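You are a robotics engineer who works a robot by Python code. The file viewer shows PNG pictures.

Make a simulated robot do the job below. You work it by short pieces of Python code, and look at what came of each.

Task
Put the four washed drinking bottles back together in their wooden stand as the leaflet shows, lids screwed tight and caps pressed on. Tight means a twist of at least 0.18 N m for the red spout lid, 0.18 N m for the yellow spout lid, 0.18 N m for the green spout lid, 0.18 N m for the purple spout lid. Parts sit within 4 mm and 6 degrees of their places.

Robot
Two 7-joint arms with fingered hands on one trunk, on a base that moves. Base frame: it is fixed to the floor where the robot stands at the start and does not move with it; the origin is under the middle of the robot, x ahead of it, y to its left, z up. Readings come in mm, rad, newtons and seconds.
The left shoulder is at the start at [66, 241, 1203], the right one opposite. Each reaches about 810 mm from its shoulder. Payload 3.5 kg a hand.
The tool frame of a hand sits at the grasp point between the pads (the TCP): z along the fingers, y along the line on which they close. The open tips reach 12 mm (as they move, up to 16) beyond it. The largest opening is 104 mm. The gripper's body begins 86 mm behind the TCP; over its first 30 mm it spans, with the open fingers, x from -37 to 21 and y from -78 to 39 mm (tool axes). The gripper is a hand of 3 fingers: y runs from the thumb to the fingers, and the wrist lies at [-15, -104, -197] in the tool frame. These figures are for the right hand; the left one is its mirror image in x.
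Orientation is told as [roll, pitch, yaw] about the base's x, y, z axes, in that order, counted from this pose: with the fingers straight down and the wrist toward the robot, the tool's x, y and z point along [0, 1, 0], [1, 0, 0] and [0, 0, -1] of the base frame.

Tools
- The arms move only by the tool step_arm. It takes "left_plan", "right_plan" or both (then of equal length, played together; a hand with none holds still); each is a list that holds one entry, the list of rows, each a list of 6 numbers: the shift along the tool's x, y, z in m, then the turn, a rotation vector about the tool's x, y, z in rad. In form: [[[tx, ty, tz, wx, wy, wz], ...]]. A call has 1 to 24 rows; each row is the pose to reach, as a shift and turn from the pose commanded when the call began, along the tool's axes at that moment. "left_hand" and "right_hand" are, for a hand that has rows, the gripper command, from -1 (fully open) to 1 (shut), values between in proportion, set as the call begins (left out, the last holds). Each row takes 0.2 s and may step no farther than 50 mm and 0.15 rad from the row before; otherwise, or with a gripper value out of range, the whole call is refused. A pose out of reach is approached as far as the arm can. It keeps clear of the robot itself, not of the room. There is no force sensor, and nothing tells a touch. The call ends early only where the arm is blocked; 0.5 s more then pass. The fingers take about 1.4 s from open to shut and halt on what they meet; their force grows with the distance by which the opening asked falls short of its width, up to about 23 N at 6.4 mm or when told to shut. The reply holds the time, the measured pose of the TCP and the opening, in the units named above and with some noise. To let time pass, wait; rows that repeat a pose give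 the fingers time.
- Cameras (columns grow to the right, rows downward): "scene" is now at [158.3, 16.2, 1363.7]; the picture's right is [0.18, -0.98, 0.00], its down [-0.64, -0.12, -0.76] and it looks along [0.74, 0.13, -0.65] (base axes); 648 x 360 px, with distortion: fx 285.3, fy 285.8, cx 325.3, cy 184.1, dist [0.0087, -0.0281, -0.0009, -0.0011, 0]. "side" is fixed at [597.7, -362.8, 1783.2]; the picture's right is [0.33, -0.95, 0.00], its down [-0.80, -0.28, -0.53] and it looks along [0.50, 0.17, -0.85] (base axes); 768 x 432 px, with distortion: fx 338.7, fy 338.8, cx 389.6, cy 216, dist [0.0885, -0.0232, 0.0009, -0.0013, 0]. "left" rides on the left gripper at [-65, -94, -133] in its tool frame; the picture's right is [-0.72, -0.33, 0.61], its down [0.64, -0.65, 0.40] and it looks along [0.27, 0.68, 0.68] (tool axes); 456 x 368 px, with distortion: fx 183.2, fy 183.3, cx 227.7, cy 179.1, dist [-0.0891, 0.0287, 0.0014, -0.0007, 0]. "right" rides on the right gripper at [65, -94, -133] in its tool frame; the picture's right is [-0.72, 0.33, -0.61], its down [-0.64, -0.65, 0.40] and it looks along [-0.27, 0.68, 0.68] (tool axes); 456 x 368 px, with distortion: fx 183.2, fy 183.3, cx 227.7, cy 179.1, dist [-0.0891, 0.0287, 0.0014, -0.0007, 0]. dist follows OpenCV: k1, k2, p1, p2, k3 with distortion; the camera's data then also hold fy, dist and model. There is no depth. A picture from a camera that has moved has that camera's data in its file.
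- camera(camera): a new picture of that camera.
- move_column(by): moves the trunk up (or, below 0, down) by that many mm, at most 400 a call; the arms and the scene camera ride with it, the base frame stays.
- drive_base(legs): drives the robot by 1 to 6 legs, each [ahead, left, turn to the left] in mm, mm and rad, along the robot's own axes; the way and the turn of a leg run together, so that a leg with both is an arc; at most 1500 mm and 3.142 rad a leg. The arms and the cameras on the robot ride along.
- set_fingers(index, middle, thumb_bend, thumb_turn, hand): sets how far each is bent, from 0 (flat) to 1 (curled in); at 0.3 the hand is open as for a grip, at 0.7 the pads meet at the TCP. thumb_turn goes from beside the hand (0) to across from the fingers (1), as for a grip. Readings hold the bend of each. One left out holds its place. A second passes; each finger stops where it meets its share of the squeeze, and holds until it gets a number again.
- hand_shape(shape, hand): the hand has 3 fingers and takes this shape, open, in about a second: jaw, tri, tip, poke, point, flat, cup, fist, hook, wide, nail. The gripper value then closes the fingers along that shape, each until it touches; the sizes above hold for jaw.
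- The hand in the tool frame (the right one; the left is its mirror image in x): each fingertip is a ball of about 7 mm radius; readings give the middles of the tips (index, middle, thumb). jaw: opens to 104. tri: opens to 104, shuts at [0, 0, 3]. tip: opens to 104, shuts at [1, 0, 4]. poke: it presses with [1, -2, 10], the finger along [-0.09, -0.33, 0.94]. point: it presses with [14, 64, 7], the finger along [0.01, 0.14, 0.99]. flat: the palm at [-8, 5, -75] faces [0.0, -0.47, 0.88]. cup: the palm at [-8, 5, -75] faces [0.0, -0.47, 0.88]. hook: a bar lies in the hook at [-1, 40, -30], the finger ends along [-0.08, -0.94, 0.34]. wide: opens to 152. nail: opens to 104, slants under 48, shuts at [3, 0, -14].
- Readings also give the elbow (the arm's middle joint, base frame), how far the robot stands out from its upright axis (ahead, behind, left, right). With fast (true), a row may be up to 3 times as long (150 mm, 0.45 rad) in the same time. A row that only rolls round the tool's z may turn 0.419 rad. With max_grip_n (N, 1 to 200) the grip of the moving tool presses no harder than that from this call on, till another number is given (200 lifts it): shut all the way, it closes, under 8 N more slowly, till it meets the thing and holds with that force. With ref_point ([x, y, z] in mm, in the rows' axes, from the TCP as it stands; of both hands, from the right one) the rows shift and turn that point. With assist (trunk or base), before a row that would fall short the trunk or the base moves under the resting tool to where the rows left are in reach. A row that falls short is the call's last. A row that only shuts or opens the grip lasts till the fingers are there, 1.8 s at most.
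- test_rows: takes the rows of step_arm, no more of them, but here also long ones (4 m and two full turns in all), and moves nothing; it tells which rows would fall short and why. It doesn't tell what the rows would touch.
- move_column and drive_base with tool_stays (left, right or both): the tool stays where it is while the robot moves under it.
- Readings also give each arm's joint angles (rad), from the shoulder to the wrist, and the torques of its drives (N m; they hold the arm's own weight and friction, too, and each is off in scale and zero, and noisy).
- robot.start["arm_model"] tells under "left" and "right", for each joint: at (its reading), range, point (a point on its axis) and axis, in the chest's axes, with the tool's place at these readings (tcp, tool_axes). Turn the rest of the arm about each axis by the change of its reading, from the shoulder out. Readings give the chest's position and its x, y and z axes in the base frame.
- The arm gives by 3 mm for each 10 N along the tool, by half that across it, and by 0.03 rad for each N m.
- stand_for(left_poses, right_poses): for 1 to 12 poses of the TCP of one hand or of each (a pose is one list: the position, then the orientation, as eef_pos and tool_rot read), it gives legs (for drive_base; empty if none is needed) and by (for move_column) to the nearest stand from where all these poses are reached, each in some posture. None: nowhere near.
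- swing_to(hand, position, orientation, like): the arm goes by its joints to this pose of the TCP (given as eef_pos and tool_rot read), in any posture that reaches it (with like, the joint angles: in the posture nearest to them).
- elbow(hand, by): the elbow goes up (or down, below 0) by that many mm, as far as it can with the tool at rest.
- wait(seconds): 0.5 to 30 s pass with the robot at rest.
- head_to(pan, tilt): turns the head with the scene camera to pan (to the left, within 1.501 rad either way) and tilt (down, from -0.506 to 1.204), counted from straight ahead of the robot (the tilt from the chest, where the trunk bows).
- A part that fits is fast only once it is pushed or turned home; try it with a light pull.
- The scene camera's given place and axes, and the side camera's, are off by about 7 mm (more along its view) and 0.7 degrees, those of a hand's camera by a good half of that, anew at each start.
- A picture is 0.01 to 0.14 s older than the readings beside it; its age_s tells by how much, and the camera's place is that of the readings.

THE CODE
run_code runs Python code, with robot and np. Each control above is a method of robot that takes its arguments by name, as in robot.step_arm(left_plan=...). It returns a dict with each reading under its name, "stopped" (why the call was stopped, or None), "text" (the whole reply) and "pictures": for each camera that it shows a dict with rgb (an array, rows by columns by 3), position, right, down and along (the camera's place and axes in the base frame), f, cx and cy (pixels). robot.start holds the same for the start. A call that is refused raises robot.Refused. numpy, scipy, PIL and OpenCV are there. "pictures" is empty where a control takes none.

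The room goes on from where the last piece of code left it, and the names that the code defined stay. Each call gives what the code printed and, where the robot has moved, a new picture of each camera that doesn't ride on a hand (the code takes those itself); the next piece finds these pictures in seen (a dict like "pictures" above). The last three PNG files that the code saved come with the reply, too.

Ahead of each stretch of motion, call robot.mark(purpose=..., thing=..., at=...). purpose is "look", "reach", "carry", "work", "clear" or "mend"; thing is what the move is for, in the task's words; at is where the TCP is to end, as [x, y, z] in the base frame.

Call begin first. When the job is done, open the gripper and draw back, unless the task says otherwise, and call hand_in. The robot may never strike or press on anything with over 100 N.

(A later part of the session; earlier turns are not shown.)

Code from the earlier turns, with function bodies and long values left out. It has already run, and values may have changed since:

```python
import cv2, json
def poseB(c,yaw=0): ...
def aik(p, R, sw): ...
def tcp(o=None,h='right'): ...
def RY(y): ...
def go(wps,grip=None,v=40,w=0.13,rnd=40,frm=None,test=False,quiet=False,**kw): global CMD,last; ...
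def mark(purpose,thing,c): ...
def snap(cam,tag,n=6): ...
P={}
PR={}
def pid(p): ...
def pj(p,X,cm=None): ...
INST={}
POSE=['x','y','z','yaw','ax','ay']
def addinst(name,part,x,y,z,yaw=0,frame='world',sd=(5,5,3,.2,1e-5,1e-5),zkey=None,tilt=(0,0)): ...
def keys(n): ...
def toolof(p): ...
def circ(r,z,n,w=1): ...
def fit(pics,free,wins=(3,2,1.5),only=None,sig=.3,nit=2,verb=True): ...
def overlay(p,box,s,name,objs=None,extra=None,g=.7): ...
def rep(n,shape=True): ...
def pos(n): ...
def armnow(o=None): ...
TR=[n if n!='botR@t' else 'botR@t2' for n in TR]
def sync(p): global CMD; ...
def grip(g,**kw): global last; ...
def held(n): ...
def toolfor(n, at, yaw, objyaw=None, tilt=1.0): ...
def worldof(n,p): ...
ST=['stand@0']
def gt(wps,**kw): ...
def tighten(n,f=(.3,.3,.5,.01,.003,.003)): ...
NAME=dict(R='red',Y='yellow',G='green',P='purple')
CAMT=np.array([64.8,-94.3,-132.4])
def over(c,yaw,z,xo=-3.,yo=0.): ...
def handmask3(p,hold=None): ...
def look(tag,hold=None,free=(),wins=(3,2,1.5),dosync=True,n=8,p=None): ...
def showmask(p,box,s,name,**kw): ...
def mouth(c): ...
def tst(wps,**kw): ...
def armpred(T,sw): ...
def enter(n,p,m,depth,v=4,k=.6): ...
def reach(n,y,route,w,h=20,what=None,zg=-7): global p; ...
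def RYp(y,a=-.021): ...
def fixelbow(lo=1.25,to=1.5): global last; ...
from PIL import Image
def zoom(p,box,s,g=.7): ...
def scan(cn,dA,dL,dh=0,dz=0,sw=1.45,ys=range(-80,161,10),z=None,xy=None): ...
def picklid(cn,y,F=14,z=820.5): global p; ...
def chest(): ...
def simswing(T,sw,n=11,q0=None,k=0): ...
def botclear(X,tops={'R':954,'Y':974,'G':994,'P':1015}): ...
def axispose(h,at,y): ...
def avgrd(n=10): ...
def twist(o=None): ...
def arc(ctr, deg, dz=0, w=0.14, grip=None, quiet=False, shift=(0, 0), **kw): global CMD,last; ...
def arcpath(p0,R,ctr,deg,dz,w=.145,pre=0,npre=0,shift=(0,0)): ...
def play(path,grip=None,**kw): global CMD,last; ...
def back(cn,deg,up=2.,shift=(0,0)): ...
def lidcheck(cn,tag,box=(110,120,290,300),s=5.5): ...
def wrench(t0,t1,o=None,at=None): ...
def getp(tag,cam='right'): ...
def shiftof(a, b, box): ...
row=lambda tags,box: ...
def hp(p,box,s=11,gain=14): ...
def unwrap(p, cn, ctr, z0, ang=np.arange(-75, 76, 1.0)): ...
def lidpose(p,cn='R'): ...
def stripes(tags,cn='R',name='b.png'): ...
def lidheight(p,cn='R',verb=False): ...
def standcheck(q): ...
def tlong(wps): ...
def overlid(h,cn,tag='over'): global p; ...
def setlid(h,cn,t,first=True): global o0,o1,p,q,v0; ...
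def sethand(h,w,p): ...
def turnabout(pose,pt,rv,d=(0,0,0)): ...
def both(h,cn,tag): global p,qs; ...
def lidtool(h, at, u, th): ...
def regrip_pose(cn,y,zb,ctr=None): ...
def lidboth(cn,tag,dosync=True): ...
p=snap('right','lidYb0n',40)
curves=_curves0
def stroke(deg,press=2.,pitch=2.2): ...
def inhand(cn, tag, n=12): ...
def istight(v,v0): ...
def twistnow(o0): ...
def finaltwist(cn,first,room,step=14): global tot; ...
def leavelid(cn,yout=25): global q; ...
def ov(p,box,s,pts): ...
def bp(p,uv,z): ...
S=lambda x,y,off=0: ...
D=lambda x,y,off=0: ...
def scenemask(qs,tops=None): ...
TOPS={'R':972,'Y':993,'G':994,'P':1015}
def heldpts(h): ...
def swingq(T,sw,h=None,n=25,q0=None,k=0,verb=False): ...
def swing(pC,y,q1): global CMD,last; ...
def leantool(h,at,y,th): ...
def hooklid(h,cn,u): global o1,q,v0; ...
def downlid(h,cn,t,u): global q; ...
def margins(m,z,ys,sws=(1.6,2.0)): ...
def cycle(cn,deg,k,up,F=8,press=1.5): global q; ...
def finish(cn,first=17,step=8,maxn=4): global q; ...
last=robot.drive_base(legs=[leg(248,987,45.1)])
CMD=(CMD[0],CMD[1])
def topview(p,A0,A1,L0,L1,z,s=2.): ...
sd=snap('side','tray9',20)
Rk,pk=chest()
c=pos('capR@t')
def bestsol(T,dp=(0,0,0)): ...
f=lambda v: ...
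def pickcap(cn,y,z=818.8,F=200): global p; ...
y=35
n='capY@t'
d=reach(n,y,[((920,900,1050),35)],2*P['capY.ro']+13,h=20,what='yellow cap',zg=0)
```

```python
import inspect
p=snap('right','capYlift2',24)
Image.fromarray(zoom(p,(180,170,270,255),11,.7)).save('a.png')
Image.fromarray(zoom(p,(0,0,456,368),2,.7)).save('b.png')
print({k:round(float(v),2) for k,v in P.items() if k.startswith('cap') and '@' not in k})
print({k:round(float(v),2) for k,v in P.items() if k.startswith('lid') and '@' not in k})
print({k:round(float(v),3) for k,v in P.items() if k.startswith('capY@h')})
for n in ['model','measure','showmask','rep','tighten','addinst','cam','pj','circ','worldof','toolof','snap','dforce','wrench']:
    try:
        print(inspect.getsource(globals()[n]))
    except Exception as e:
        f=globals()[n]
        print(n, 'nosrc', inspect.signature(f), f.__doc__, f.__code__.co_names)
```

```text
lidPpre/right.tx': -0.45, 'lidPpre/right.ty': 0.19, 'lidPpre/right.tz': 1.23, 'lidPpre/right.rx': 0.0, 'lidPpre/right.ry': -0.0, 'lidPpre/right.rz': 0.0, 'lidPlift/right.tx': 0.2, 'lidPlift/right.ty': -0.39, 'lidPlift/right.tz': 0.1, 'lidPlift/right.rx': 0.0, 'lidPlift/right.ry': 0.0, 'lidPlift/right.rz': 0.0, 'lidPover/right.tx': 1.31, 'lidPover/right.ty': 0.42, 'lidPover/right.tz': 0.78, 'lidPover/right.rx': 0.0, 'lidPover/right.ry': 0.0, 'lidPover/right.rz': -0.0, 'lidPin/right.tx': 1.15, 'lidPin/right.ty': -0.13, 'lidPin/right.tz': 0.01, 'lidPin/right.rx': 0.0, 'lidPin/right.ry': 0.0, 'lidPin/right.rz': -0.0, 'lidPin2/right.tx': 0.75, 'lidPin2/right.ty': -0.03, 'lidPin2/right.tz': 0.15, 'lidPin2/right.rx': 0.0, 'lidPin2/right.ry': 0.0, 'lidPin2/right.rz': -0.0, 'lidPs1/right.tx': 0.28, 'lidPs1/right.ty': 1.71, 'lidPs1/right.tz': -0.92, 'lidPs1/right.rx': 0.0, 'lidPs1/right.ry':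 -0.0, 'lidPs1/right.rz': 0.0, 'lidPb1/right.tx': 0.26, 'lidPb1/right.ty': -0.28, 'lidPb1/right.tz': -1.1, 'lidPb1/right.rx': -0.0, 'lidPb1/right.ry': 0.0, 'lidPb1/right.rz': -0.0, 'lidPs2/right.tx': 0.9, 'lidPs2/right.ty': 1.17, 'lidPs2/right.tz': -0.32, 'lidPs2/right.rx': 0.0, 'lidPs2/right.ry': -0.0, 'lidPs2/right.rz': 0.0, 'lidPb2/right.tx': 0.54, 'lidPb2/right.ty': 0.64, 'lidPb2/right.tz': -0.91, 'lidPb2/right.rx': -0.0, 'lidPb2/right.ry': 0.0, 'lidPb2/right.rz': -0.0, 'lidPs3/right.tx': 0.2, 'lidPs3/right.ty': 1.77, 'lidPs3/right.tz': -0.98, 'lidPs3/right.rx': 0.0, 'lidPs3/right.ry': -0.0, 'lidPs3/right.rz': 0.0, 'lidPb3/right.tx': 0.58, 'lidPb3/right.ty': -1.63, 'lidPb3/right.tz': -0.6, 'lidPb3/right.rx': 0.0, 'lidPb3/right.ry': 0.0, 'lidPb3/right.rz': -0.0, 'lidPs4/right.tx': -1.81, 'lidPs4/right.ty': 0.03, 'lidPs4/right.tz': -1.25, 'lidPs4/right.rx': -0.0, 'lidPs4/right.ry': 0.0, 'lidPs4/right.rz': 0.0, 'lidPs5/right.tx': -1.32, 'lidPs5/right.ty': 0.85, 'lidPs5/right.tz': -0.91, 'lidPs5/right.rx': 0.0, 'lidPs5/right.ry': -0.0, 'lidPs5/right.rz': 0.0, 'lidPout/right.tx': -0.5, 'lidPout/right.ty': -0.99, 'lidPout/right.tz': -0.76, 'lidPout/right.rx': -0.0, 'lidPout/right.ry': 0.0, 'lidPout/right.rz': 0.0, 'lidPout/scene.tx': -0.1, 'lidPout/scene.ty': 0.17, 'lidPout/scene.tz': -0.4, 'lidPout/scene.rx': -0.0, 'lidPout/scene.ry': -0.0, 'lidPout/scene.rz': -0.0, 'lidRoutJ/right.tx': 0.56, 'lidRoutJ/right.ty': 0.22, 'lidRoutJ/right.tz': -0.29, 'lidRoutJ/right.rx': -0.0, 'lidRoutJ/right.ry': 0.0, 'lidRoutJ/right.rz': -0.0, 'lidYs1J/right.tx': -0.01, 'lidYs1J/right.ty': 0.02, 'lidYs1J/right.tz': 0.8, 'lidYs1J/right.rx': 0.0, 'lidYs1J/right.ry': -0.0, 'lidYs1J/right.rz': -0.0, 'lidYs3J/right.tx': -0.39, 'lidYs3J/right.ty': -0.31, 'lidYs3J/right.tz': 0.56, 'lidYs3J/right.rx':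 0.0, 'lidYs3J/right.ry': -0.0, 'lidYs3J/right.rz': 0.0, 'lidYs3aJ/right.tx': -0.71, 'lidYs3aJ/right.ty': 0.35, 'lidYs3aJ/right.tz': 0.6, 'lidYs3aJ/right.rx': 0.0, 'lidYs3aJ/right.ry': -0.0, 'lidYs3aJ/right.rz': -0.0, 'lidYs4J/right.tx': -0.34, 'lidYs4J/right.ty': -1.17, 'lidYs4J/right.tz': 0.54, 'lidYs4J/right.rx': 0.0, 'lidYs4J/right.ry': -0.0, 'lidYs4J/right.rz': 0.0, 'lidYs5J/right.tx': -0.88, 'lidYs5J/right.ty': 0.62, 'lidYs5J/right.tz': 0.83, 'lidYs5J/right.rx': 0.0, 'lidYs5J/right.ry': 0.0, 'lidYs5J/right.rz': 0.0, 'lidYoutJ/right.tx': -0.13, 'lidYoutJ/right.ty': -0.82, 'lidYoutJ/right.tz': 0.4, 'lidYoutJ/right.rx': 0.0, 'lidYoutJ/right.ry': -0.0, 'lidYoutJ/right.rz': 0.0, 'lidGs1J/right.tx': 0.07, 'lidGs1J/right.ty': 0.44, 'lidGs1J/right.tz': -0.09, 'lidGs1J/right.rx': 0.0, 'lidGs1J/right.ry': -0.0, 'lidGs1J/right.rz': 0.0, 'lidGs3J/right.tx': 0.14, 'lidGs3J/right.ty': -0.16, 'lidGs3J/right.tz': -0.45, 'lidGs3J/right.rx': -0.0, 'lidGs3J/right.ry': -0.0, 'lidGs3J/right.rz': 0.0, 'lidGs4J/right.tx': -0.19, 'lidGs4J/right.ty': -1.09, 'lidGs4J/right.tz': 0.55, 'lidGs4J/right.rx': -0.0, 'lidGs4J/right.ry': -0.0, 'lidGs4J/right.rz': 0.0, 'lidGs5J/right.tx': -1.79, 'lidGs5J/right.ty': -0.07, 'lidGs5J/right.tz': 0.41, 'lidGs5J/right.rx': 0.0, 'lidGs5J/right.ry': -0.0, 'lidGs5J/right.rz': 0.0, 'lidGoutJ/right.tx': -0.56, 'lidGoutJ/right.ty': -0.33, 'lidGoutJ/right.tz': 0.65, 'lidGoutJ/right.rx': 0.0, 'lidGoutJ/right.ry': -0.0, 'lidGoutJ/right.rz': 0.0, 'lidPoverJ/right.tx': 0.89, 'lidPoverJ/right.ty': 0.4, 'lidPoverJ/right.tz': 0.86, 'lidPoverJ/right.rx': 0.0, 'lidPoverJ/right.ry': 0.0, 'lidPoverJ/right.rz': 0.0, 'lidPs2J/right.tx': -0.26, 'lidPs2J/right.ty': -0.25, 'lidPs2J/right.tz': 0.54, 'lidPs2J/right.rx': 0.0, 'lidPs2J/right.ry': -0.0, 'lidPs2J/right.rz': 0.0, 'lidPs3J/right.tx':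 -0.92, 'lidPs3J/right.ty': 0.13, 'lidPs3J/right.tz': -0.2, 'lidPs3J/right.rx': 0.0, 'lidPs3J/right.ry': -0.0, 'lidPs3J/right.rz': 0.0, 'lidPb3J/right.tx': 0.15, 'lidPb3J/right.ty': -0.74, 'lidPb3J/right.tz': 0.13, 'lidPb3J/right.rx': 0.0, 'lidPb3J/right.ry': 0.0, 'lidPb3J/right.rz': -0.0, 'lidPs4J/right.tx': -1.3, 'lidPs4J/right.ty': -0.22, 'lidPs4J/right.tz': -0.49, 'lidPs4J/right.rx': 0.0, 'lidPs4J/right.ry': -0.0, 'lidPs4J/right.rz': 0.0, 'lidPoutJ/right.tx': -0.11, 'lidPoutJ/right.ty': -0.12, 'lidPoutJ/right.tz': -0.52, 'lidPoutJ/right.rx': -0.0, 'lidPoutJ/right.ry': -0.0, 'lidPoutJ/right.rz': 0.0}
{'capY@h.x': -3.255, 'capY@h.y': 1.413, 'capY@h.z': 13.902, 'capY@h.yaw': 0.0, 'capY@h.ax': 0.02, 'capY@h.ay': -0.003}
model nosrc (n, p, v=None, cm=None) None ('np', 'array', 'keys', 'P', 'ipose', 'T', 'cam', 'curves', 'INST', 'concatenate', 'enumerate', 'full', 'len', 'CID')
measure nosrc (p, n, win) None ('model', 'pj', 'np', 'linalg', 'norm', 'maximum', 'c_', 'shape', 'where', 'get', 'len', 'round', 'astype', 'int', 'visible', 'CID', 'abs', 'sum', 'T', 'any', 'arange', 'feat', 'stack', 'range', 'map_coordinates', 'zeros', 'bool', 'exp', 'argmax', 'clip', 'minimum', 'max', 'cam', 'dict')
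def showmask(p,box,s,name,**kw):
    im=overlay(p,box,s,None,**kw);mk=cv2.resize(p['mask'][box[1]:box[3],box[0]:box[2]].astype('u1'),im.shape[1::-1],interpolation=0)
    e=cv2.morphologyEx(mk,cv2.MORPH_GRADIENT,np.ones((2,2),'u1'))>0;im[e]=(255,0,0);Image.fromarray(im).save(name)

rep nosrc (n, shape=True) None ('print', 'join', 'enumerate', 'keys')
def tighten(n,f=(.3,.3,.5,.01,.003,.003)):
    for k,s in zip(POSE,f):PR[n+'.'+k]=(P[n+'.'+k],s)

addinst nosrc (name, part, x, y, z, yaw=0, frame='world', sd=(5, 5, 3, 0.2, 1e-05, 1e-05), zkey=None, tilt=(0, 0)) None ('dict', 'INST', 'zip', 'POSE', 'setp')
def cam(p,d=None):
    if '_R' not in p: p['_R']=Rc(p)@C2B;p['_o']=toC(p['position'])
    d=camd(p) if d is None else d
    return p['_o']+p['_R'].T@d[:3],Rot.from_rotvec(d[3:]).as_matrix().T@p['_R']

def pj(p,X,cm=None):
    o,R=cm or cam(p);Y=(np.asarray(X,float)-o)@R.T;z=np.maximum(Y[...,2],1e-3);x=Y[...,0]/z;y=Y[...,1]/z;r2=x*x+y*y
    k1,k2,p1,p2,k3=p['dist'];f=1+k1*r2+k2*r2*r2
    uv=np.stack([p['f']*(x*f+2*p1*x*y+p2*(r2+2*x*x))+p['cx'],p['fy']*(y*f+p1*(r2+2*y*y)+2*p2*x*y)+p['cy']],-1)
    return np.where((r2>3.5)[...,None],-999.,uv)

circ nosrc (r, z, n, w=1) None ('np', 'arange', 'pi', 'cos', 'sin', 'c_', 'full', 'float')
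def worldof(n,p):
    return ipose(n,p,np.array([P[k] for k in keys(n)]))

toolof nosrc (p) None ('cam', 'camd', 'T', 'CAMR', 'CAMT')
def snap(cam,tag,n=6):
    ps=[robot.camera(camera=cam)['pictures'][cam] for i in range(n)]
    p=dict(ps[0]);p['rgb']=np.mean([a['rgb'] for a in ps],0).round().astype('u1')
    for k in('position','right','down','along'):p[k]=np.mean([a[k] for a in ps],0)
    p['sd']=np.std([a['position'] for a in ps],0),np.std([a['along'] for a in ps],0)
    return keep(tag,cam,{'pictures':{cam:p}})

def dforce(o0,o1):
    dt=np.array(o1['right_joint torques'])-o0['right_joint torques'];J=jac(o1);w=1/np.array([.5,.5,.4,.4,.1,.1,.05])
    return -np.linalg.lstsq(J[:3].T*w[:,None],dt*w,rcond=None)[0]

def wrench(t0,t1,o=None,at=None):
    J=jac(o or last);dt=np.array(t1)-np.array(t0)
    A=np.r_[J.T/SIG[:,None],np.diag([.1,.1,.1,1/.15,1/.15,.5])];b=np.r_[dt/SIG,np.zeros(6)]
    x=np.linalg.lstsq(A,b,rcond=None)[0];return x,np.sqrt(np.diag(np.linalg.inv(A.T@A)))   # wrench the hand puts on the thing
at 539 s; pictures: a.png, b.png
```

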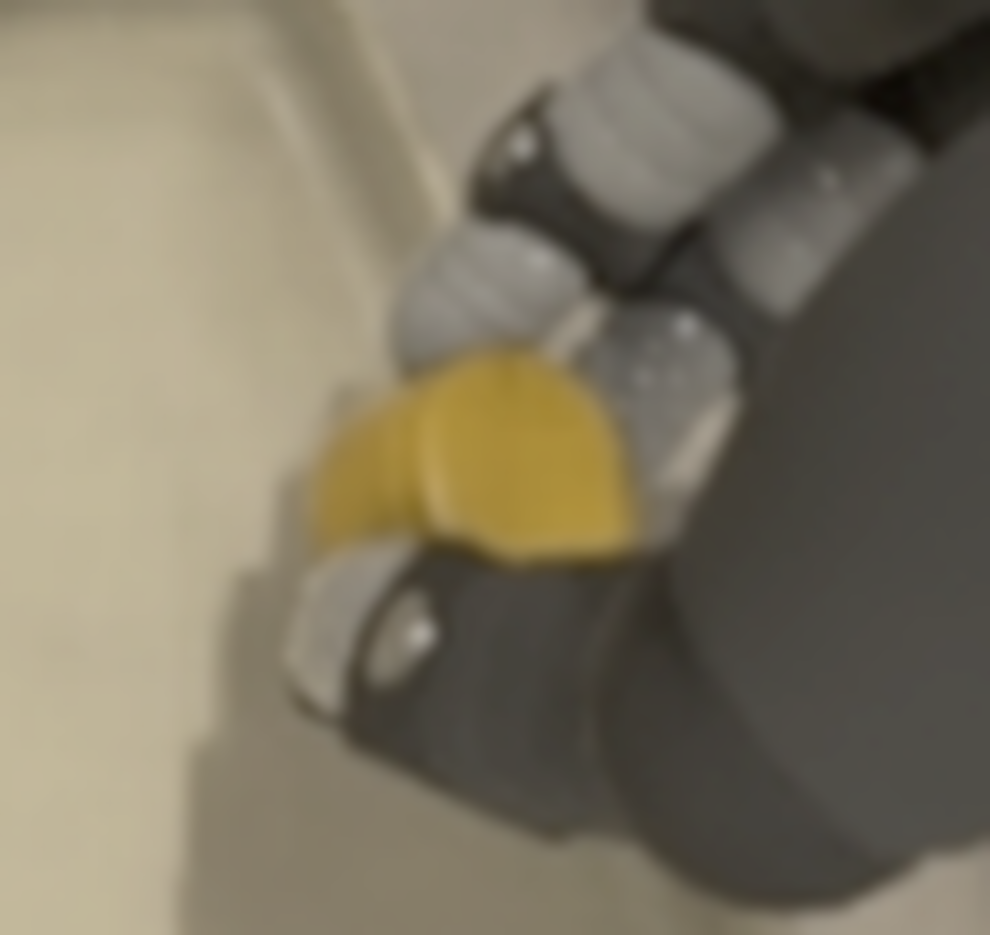

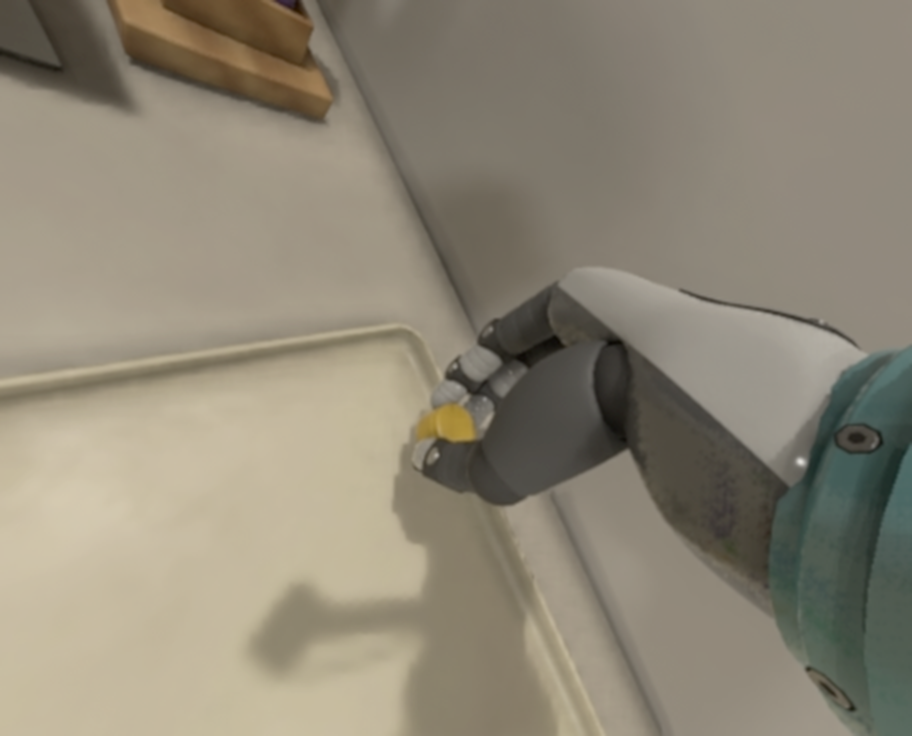

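```python
print({k:round(float(v),2) for k,v in P.items() if k.startswith('cap') and '@' not in k and '/' not in k})
print({k:round(float(v),2) for k,v in P.items() if k.startswith('lid') and '@' not in k and '/' not in k})
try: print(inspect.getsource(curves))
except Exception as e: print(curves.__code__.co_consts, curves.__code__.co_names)
print(INST['capY@h'])
def capmask(p):
    # only the thumb hides the held cap
    rd=p['rd'];pt,Rt=toolof(p);T=np.array(rd['right_fingertips']);m=np.zeros(p['rgb'].shape[:2],'u1')
    u=pj(p,pt+Rt@T[2]);print(u)
    return m
capmask(p)
p['objs']=['capY@h'];p['mask']=np.zeros(p['rgb'].shape[:2],bool);p['mask'][219:,:]=True
overlay(p,(190,185,255,235),15,'a.png')
print(p['rd']['right_fingertips'])
```

```text
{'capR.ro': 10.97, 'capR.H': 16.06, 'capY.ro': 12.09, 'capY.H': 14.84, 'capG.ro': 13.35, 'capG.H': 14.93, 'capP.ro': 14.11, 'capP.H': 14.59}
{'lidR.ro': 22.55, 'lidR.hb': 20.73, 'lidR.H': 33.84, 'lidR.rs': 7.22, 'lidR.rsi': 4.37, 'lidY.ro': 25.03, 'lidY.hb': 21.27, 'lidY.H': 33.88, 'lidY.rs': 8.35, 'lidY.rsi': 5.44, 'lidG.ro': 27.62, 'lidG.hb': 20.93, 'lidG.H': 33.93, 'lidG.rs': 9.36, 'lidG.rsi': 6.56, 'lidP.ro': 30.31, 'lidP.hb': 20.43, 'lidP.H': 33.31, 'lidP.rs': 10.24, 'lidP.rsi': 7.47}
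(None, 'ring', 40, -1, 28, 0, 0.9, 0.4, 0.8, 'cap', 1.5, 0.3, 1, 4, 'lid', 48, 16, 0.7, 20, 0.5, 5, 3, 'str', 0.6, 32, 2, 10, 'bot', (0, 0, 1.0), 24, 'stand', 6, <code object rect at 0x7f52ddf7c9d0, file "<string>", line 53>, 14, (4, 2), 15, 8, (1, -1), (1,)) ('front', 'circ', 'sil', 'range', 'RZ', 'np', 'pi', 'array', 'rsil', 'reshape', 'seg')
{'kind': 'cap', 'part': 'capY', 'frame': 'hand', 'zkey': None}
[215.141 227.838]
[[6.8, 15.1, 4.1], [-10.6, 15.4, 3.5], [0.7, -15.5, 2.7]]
at 539 s; pictures: a.png
```

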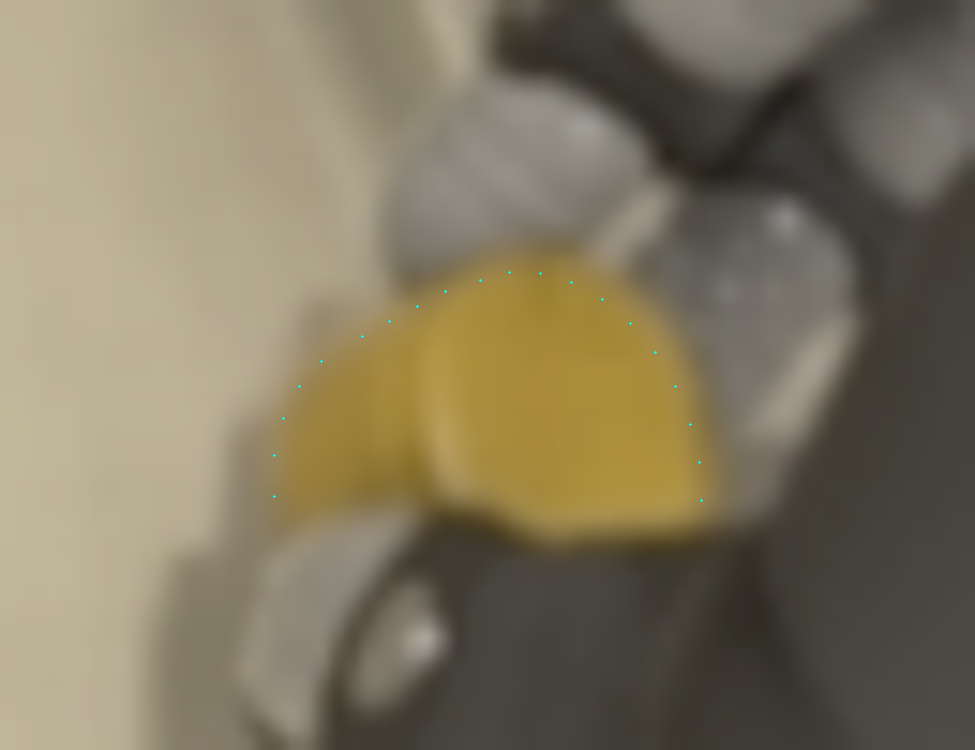

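```python
def tipcirc(T):
    T=np.array(T)[:,:2];A=2*(T[1:]-T[0]);b=(T[1:]**2).sum(1)-(T[0]**2).sum();c=np.linalg.solve(A,b);return c,np.linalg.norm(T[0]-c)
print(tipcirc(p['rd']['right_fingertips']))
for tag in ['lidRlift','lidYlift','lidGlift','lidPlift','lidPover','lidGover','lidYover','lidRover']:
    try:
        q=getp(tag,'right');print(tag,q['rd']['right_fingertips'],tipcirc(q['rd']['right_fingertips']),held(tag[:4]+'@h')[0])
    except Exception as e:print(tag,'none')
def handmask4(p,hold):
    m=handmask3(p,None)
    rd=p['rd'];pt,Rt=toolof(p);T=np.array(rd['right_fingertips']);u=pj(p,pt+Rt@T[2])
    t,R=worldof(hold,p);part=INST[hold]['part'];ro=P[part+'.ro'];H=P[part+'.H']
    X=np.r_[circ(ro+3.5,H+1,40)[0],circ(ro+3.5,-1,40)[0]]@R.T+t
    hull=cv2.convexHull((pj(p,X)*4).round().astype('i4'));k=np.zeros(m.shape,'u1');cv2.fillPoly(k,[hull],1,shift=2)
    k[int(round(u[1]-9.5)):,:]=0
    return m&~k.astype(bool)
def lookc(tag,hold,free=(),wins=(3,2,1.5),dosync=True,n=12,p=None):
    global handmask3
    if p is None:p=snap('right',tag,n)
    p['objs']=TR+ST+[hold];fr=tuple(x+'.' for x in[pid(p),*free,hold])
    for w in wins:
        p['mask']=handmask4(p,hold);st=fit([p],lambda k:k.startswith(fr),wins=(w,),verb=(w==wins[-1]))
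    bad={n:round(float(v[1]),2) for(i,n),v in st.items() if v[1]>.6 and v[0]>10}
    if bad:print('   poor fit:',bad)
    rep(hold,False);print('   held pts,rms',st.get((pid(p),hold)))
    for f in free:rep(f,False)
    if dosync:sync(p)
    return p
h='capY@h'
print({k:PR[k] for k in keys(h)})
p=lookc('x',h,p=p,dosync=False);showmask(p,(190,185,255,235),15,'a.png')
```

```text
(array([-2.146,  0.975]), np.float64(16.719394632271502))
lidRlift [[6.7, 24.6, 4.3], [-11.6, 24.6, 3.6], [-0.2, -27.4, 3.3]] (array([-2.45 , -0.644]), np.float64(26.850783219571785)) [-1.521 -1.973 16.158]
lidYlift [[5.8, 26.0, 4.0], [-11.9, 27.7, 3.7], [0.1, -30.7, 3.5]] (array([-5.77 , -1.473]), np.float64(29.810359380066593)) [-1.23  -2.19  14.495]
lidGlift [[5.8, 31.0, 3.7], [-12.6, 31.4, 4.7], [0.0, -30.8, 3.4]] (array([-4.062,  0.753]), np.float64(31.81375051052552)) [-2.611 -0.533 15.823]
lidPlift [[5.4, 31.5, 4.0], [-12.5, 32.7, 4.0], [0.4, -33.5, 3.3]] (array([-5.725, -0.337]), np.float64(33.724211785262916)) [-2.926 -0.603 13.956]
lidPover [[5.4, 31.5, 4.0], [-12.5, 32.7, 4.0], [-1.2, -34.2, 4.2]] (array([-5.74 , -0.562]), np.float64(33.94249585045701)) [-2.926 -0.603 13.956]
lidGover [[6.5, 30.0, 4.0], [-11.7, 31.3, 4.2], [-0.1, -30.8, 2.4]] (array([-4.756,  0.464]), np.float64(31.608487877297446)) [-2.611 -0.533 15.823]
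lidYover [[5.8, 26.0, 4.0], [-11.4, 27.7, 4.2], [0.1, -30.7, 3.5]] (array([-5.601, -1.49 ]), np.float64(29.76079611970938)) [-1.23  -2.19  14.495]
lidRover [[5.9, 24.4, 4.2], [-11.6, 24.6, 3.6], [-0.2, -27.4, 3.3]] (array([-3.139, -0.795]), np.float64(26.76712585933609)) [-1.521 -1.973 16.158]
{'capY@h.x': (-3.319087338409505, 2.0), 'capY@h.y': (-1.525012866200222, 2.0), 'capY@h.z': (14.264416758095539, 0.8), 'capY@h.yaw': (0.0, 1e-05), 'capY@h.ax': (0.01, 0.05), 'capY@h.ay': (0.0, 0.05), 'capY.ro': (10.5, 1.0), 'capY.H': (12.0, 2.0)}
capYlift2/right 87 rms 0.39 dpic [ 0.245  0.092 -0.028 -0.202  0.647  0.432]
capY@h x=-3.3(0.4) y=2.6(0.7) z=13.5(0.7) ax=0.0154(42.6) ay=0.0110(36.6)
   held pts,rms (20, np.float64(0.2993832271191544))
at 539 s; pictures: a.png
```

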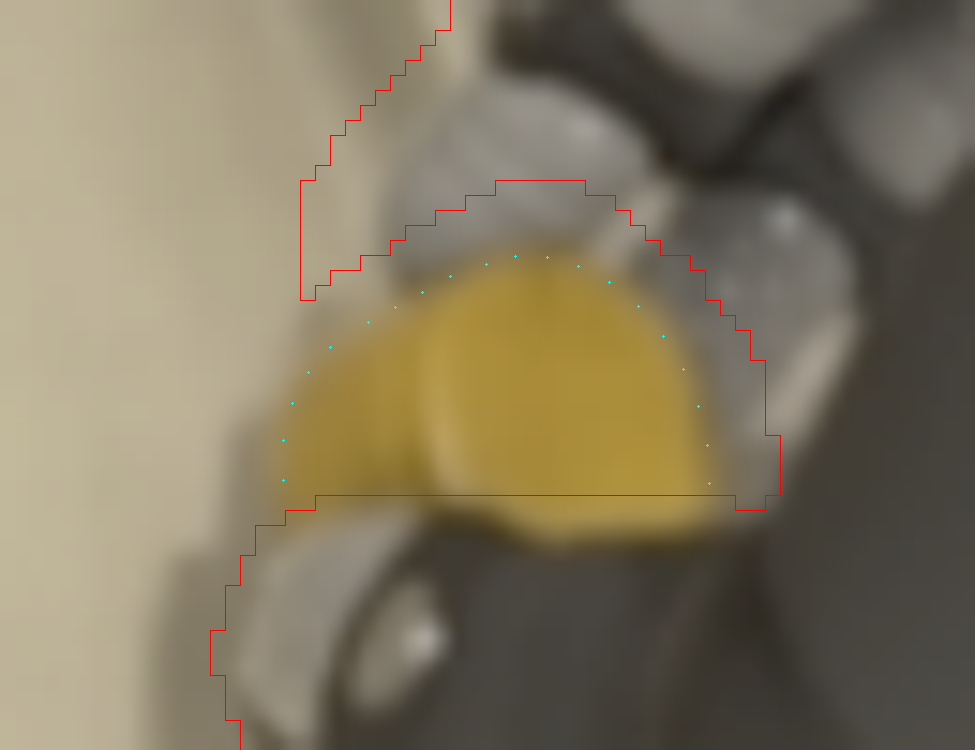

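```python
q=getp('capYlow','right');q2=getp('capYpre','right')
q['objs']=['capY@t'];q['mask']=np.zeros(q['rgb'].shape[:2],bool)
overlay(q,(190,185,255,245),14,'a.png')
u=pj(q2,pos('capY@t')+[0,0,7]).round().astype(int);q2['objs']=['capY@t'];q2['mask']=np.zeros(q['rgb'].shape[:2],bool)
overlay(q2,(u[0]-25,u[1]-25,u[0]+25,u[1]+25),16,'b.png')
print(q['rd']['right_fingertips'],toolof(q)[1].T@(pos('capY@t')-toolof(q)[0]),pos('capY@t'),toolof(q)[0],tcp(q['rd'])[0])
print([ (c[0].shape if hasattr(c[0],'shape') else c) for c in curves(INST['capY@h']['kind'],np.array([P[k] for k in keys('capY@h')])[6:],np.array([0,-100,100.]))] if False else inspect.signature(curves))
```

```text
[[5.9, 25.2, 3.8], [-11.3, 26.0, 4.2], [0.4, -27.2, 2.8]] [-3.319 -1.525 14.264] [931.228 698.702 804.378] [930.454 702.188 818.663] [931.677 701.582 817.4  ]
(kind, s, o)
at 539 s; pictures: a.png, b.png
```

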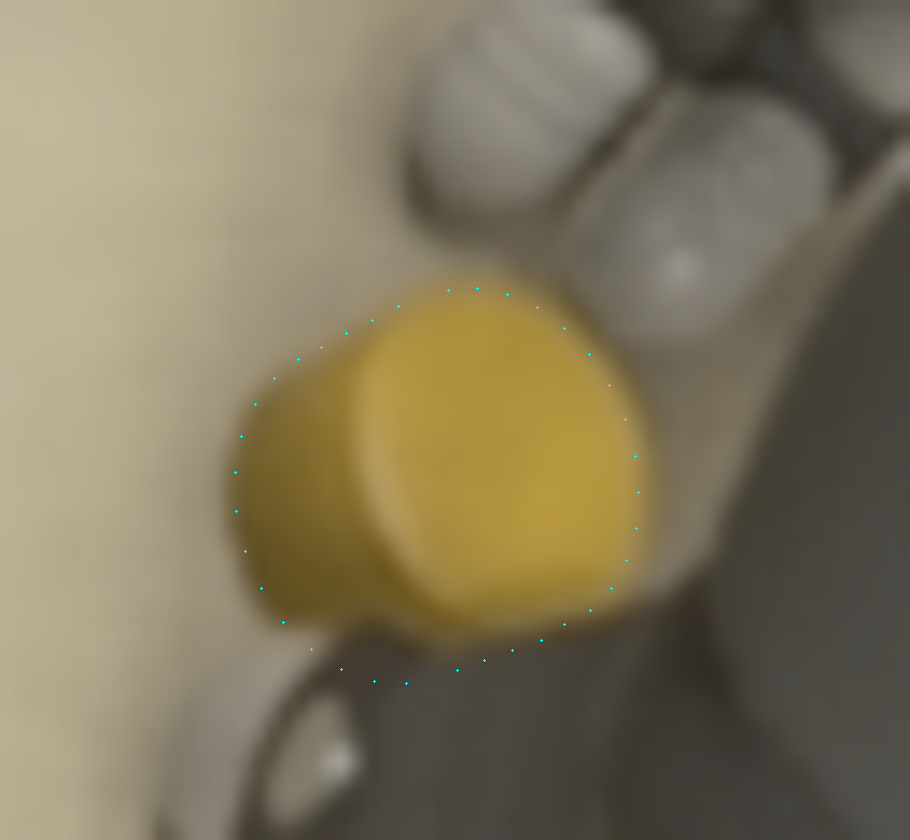

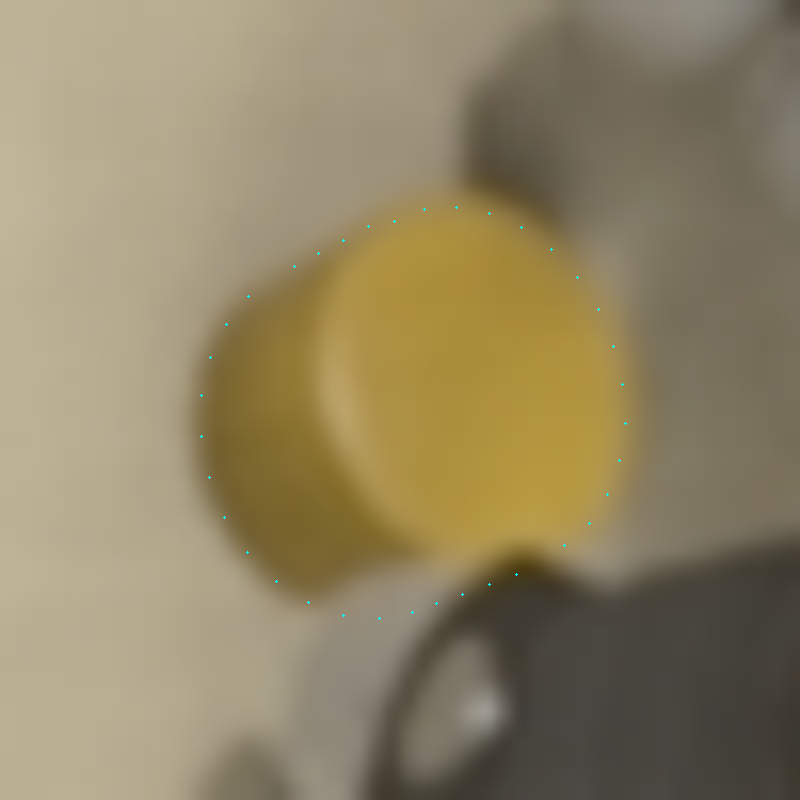

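```python
armnow()
sp=pos('lidY@s')+[0,0,P['lidY.H']];print(sp)
for yf in (40,55,70,85):
    W=[((870,790,940),35+(yf-35)*.3),((915,920,1060),35+(yf-35)*.75),((924,1000,1064),yf),((926,1140,1058),yf),(over(sp,yf,sp[2]+45),yf),(over(sp,yf,sp[2]+26),yf)]
    print(yf,tst(W))
```

```text
   swivel 1.27 D 475 clear {'up': 299, 'fore': 281, 'hand': 269, 'cam': 224, 'wall': 145, 'shelf': 275}
[ 928.46  1234.365  990.444]
40 (17, 'every row is in reach')
55 (17, 'every row is in reach')
70 (17, 'every row is in reach')
85 (17, 'every row is in reach')
at 539 s; pictures: scene, side
```

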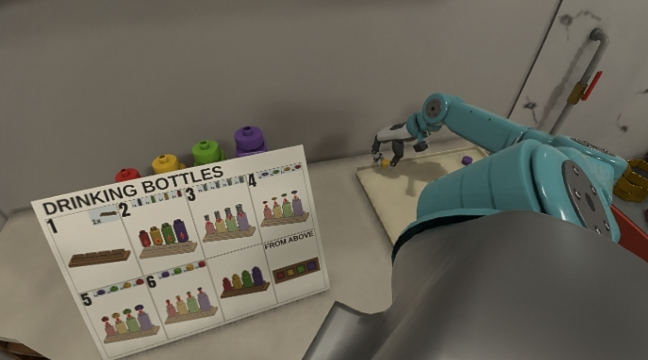

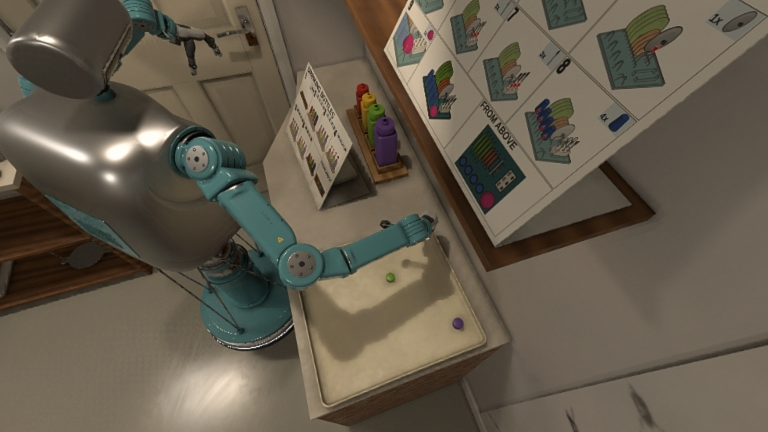

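```python
for yf in (35,50,65,80):
    for sw in (1.0,1.3,1.6):
        print(yf,sw,armpred((over(sp,yf,991),RY(yf)),sw),armpred((np.array([924,1000,1064.]),RY(yf)),sw))
print(TOPS)
```

```text
35 1.0 (489, {'up': 24, 'fore': 23, 'hand': 88, 'cam': 47, 'wall': 147, 'shelf': 149}) (391, {'up': 204, 'fore': 139, 'hand': 111, 'cam': 112, 'wall': 149, 'shelf': 76})
35 1.3 (489, {'up': 60, 'fore': 57, 'hand': 88, 'cam': 47, 'wall': 147, 'shelf': 149}) (391, {'up': 240, 'fore': 157, 'hand': 111, 'cam': 112, 'wall': 149, 'shelf': 76})
35 1.6 (489, {'up': 102, 'fore': 92, 'hand': 88, 'cam': 47, 'wall': 147, 'shelf': 140}) (391, {'up': 267, 'fore': 164, 'hand': 111, 'cam': 112, 'wall': 149, 'shelf': 76})
50 1.0 (495, {'up': 31, 'fore': 25, 'hand': 98, 'cam': 48, 'wall': 126, 'shelf': 149}) (409, {'up': 209, 'fore': 149, 'hand': 115, 'cam': 112, 'wall': 128, 'shelf': 76})
50 1.3 (495, {'up': 66, 'fore': 59, 'hand': 98, 'cam': 48, 'wall': 126, 'shelf': 149}) (409, {'up': 243, 'fore': 166, 'hand': 115, 'cam': 112, 'wall': 128, 'shelf': 76})
50 1.6 (495, {'up': 107, 'fore': 93, 'hand': 98, 'cam': 48, 'wall': 126, 'shelf': 139}) (409, {'up': 268, 'fore': 173, 'hand': 115, 'cam': 112, 'wall': 128, 'shelf': 76})
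65 1.0 (509, {'up': 35, 'fore': 30, 'hand': 108, 'cam': 54, 'wall': 101, 'shelf': 149}) (433, {'up': 208, 'fore': 156, 'hand': 119, 'cam': 114, 'wall': 103, 'shelf': 76})
65 1.3 (509, {'up': 70, 'fore': 62, 'hand': 108, 'cam': 54, 'wall': 101, 'shelf': 149}) (433, {'up': 240, 'fore': 174, 'hand': 119, 'cam': 114, 'wall': 103, 'shelf': 76})
65 1.6 (509, {'up': 107, 'fore': 95, 'hand': 108, 'cam': 54, 'wall': 101, 'shelf': 138}) (433, {'up': 265, 'fore': 184, 'hand': 119, 'cam': 114, 'wall': 103, 'shelf': 76})
80 1.0 (529, {'up': 38, 'fore': 37, 'hand': 117, 'cam': 65, 'wall': 74, 'shelf': 149}) (459, {'up': 199, 'fore': 161, 'hand': 124, 'cam': 124, 'wall': 76, 'shelf': 76})
80 1.3 (529, {'up': 69, 'fore': 66, 'hand': 117, 'cam': 65, 'wall': 74, 'shelf': 149}) (459, {'up': 232, 'fore': 180, 'hand': 124, 'cam': 124, 'wall': 76, 'shelf': 76})
80 1.6 (529, {'up': 103, 'fore': 95, 'hand': 117, 'cam': 65, 'wall': 74, 'shelf': 138}) (459, {'up': 256, 'fore': 192, 'hand': 124, 'cam': 124, 'wall': 76, 'shelf': 76})
{'R': 972, 'Y': 993, 'G': 1013, 'P': 1033}
at 539 s; pictures: none, as the robot has not moved
```

```python
y=50;cn='Y';h='capY@h'
# in-hand place: between outline fit and fingertip circle, on the same view ray
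def rayset(h,frac=None,ytarget=None):
    t=held(h)[0];d=t-np.array(CAMT);d/=d[1];tt=t+d*(ytarget-t[1])
    for k,v in zip(POSE[:3],tt):P[h+'.'+k]=v
    return tt
print(CAMT,rayset(h,ytarget=1.5));tighten(h,(1,.6,1,.01,.03,.03))
mark('carry','yellow cap',over(sp,y,991))
gt([((880,800,950),40),((918,925,1060),47),((925,1040,1063),y)],rnd=50,v=44)
fixelbow(1.3,1.55)
T=toolfor(h,sp+[0,0,12],y,tilt=0)
gt([((927,1150,1056),y),(T[0]+[0,-6,22],y),T],rnd=25,v=36)
p=lookc('capYover',h,n=16);showmask(p,(150,160,290,290),7,'a.png')
Image.fromarray(zoom(p,(0,0,456,368),2,.7)).save('b.png')
print(worldof(h,p)[0]-sp,last['right_fingertips'])
```

```text
[  64.8  -94.3 -132.4] [-2.496  1.5   11.875]
t 541.5 stop None tcp [ 923.2 1039.5 1063.7] yaw 50.1 z-axis [-0.001  0.002 -1.   ] w 17.9 elbow [ 724.  710. 1241.] base [247.4 982.2] 45.1 chest z 1210.0
   q [ 2.201  1.381 -1.981  1.747  1.492 -1.019  0.311] tau [ 6.28 -5.4   5.64 -0.89  0.07  0.47  0.08]
   swivel 1.51 D 417 clear {'up': 243, 'fore': 162, 'hand': 116, 'cam': 112, 'wall': 128, 'shelf': 77}
t 543.5 stop None tcp [ 924.4 1234.8 1013.3] yaw 50.2 z-axis [-0.001  0.002 -1.   ] w 17.1 elbow [ 762.  891. 1259.] base [247.5 982.2] 45.1 chest z 1206.0
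   q [ 1.979  0.759 -2.03   1.316  1.506 -0.792  0.56 ] tau [11.07 -1.31  4.96 -2.01 -0.07  0.39  0.17]
   swivel 1.88 D 494 clear {'up': 156, 'fore': 127, 'hand': 106, 'cam': 67, 'wall': 128, 'shelf': 91}
capYover/right 778 rms 0.49 dpic [-0.478  0.305  1.091  1.15  -1.493  1.603]
   poor fit: {'botG@s': 0.73}
capY@h x=-2.7(0.3) y=1.4(0.5) z=11.6(0.6) yaw=-0.0000(10.0) ax=0.0148(27.3) ay=0.0106(25.3)
   held pts,rms (20, np.float64(0.3115836695205556))
   sync: actual-cmd [-0.42  0.66 -0.81] [3.2 1.2 3.1]  reading-actual [-0.81 -0.69 -0.21]
[-0.301  0.486 11.44 ] [[7.1, 13.7, 4.2], [-10.5, 15.0, 3.2], [0.7, -15.5, 2.7]]
at 544 s; pictures: scene, side, a.png, b.png
```

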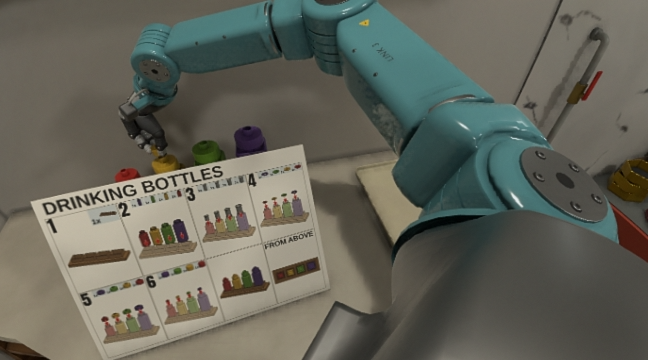

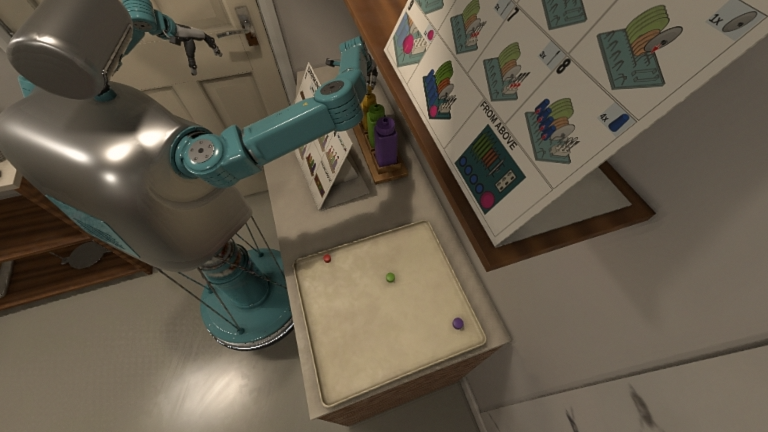

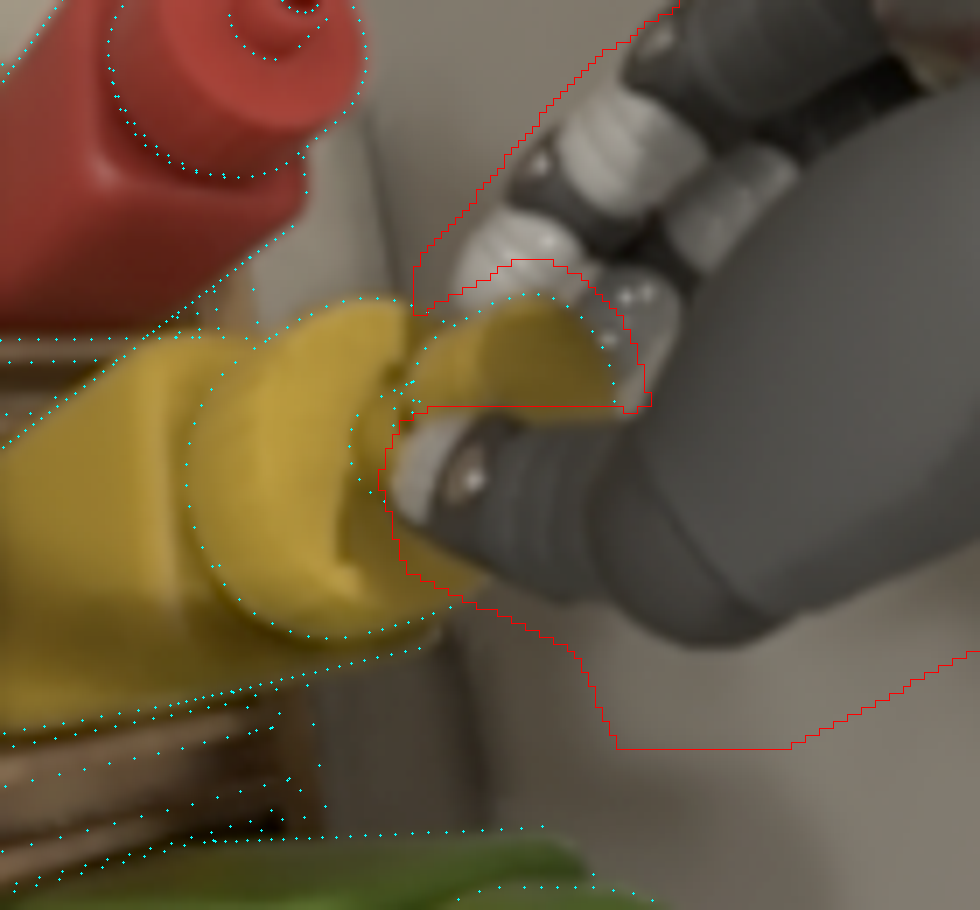

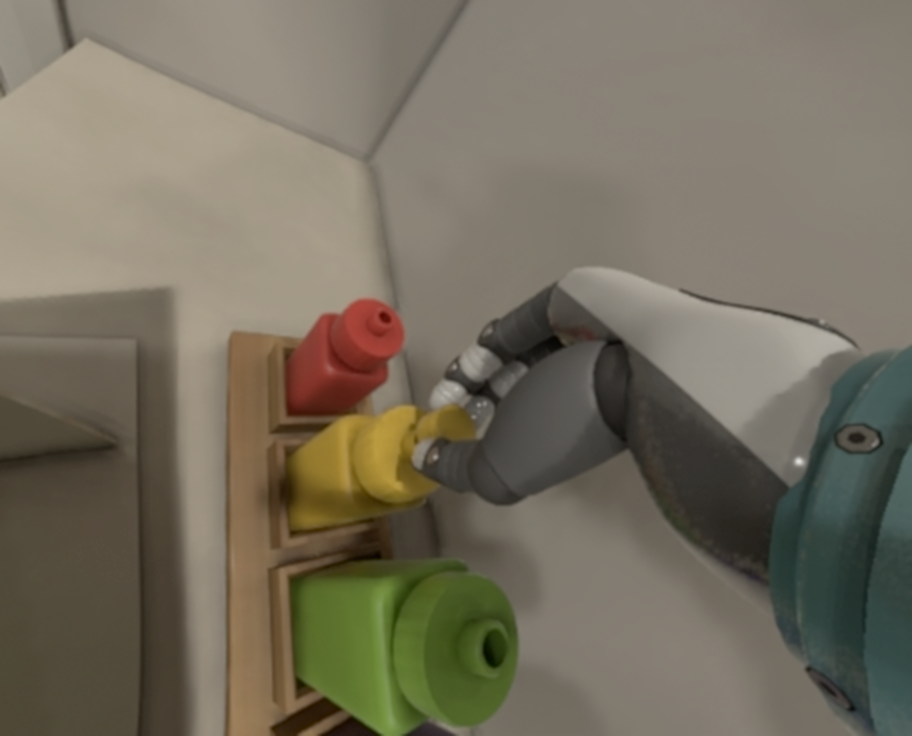

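```python
qs=snap('scene','capYover',30);qs['objs']=[n for n in ST if n.startswith('lid')];qs['mask']=scenemask(qs)
u=pj(qs,sp).round().astype(int);print(u)
qs['mask'][:u[1]-3,:u[0]+14]=True
st=fit([qs],lambda k:k.startswith(pid(qs)+'.'),wins=(3,2,1.5))
t,R=worldof(h,p)
box=(u[0]-25,u[1]-28,u[0]+25,u[1]+22);s=18
im=zoom(qs,box,s,.6).copy()
def draw(im,pp,X,box,s,col):
    for a in pj(pp,X):cv2.circle(im,(int((a[0]-box[0]+.5)*s),int((a[1]-box[1]+.5)*s)),1,col,-1)
im0=im.copy()
draw(im,qs,circ(12.1,0,40)[0]@R.T+t,box,s,(0,255,255));draw(im,qs,circ(12.1,15,40)[0]@R.T+t,box,s,(0,255,255))
draw(im,qs,circ(8.35,0,40)[0]+sp,box,s,(255,0,255));draw(im,qs,circ(25,-13,60)[0]+sp,box,s,(255,0,255))
Image.fromarray(np.hstack([im0,im])).save('a.png')
```

```text
[160 157]
capYover/scene 252 rms 0.38 dpic [-0.252  0.129 -0.25  -0.6   -1.859 -2.256]
at 544 s; pictures: a.png
```

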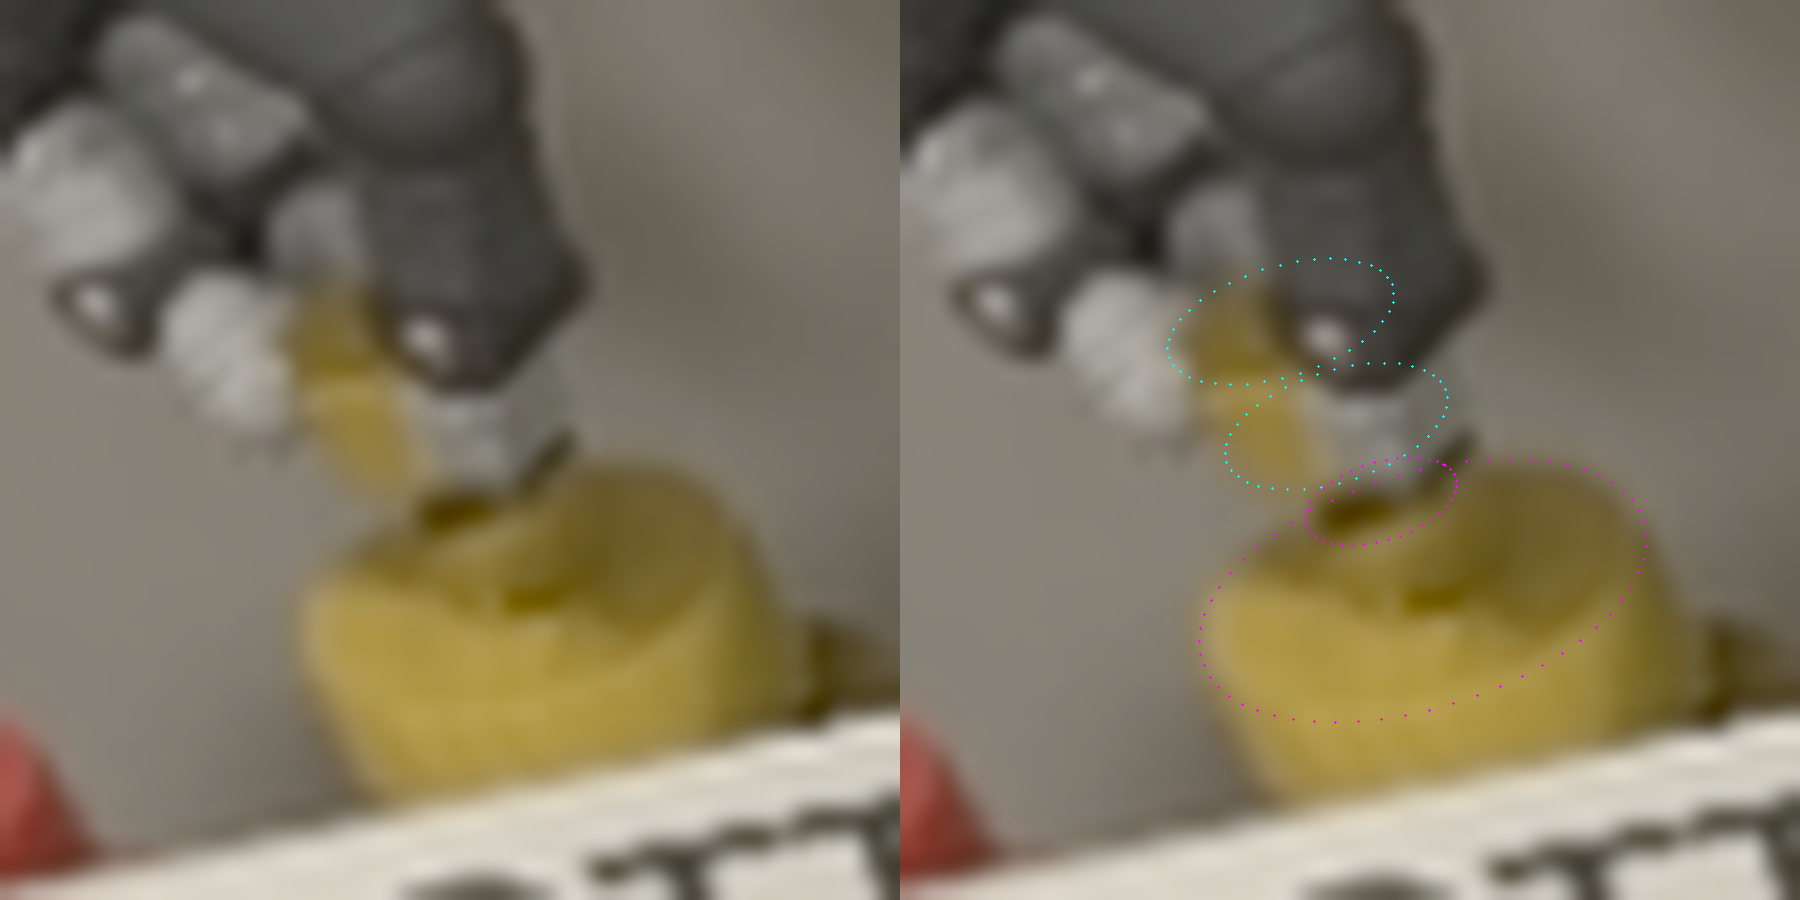

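```python
print(rayset(h,ytarget=1.8))
lag,f=enter(h,p,sp,5,v=4,k=.75)
p=lookc('capYin',h,n=16,dosync=False);showmask(p,(150,160,290,290),7,'a.png')
print(worldof(h,p)[0]-sp,'actual-cmd',toolof(p)[0]-CMD[0])
```

```text
[-3.013  1.8   12.199]
t 545.0 stop None tcp [ 924.1 1236.4  998.5] yaw 50.2 z-axis [ 0.     0.004 -1.   ] w 17.1 elbow [ 764.  892. 1252.] base [247.4 982.2] 45.1 chest z 1206.0
   q [ 1.948  0.759 -2.033  1.318  1.477 -0.763  0.581] tau [10.69 -2.08  4.96 -2.47 -0.05  0.38  0.21]
lag [-0.919  1.529  0.852] force [-0.197 -0.594  0.732] [[7.1, 13.7, 4.2], [-10.5, 15.0, 3.2], [0.7, -15.5, 2.7]]
capYin/right 706 rms 0.48 dpic [ 0.463 -0.71   1.108  3.08  -2.44  -0.019]
   poor fit: {'botG@s': 0.73}
capY@h x=-2.9(0.4) y=1.5(0.5) z=11.6(0.6) yaw=-0.0000(10.0) ax=0.0142(27.5) ay=0.0125(26.1)
   held pts,rms (19, np.float64(0.22241981004773004))
[-0.369  0.568 -5.125] actual-cmd [-0.069  0.749 -0.743]
at 545 s; pictures: scene, side, a.png
```

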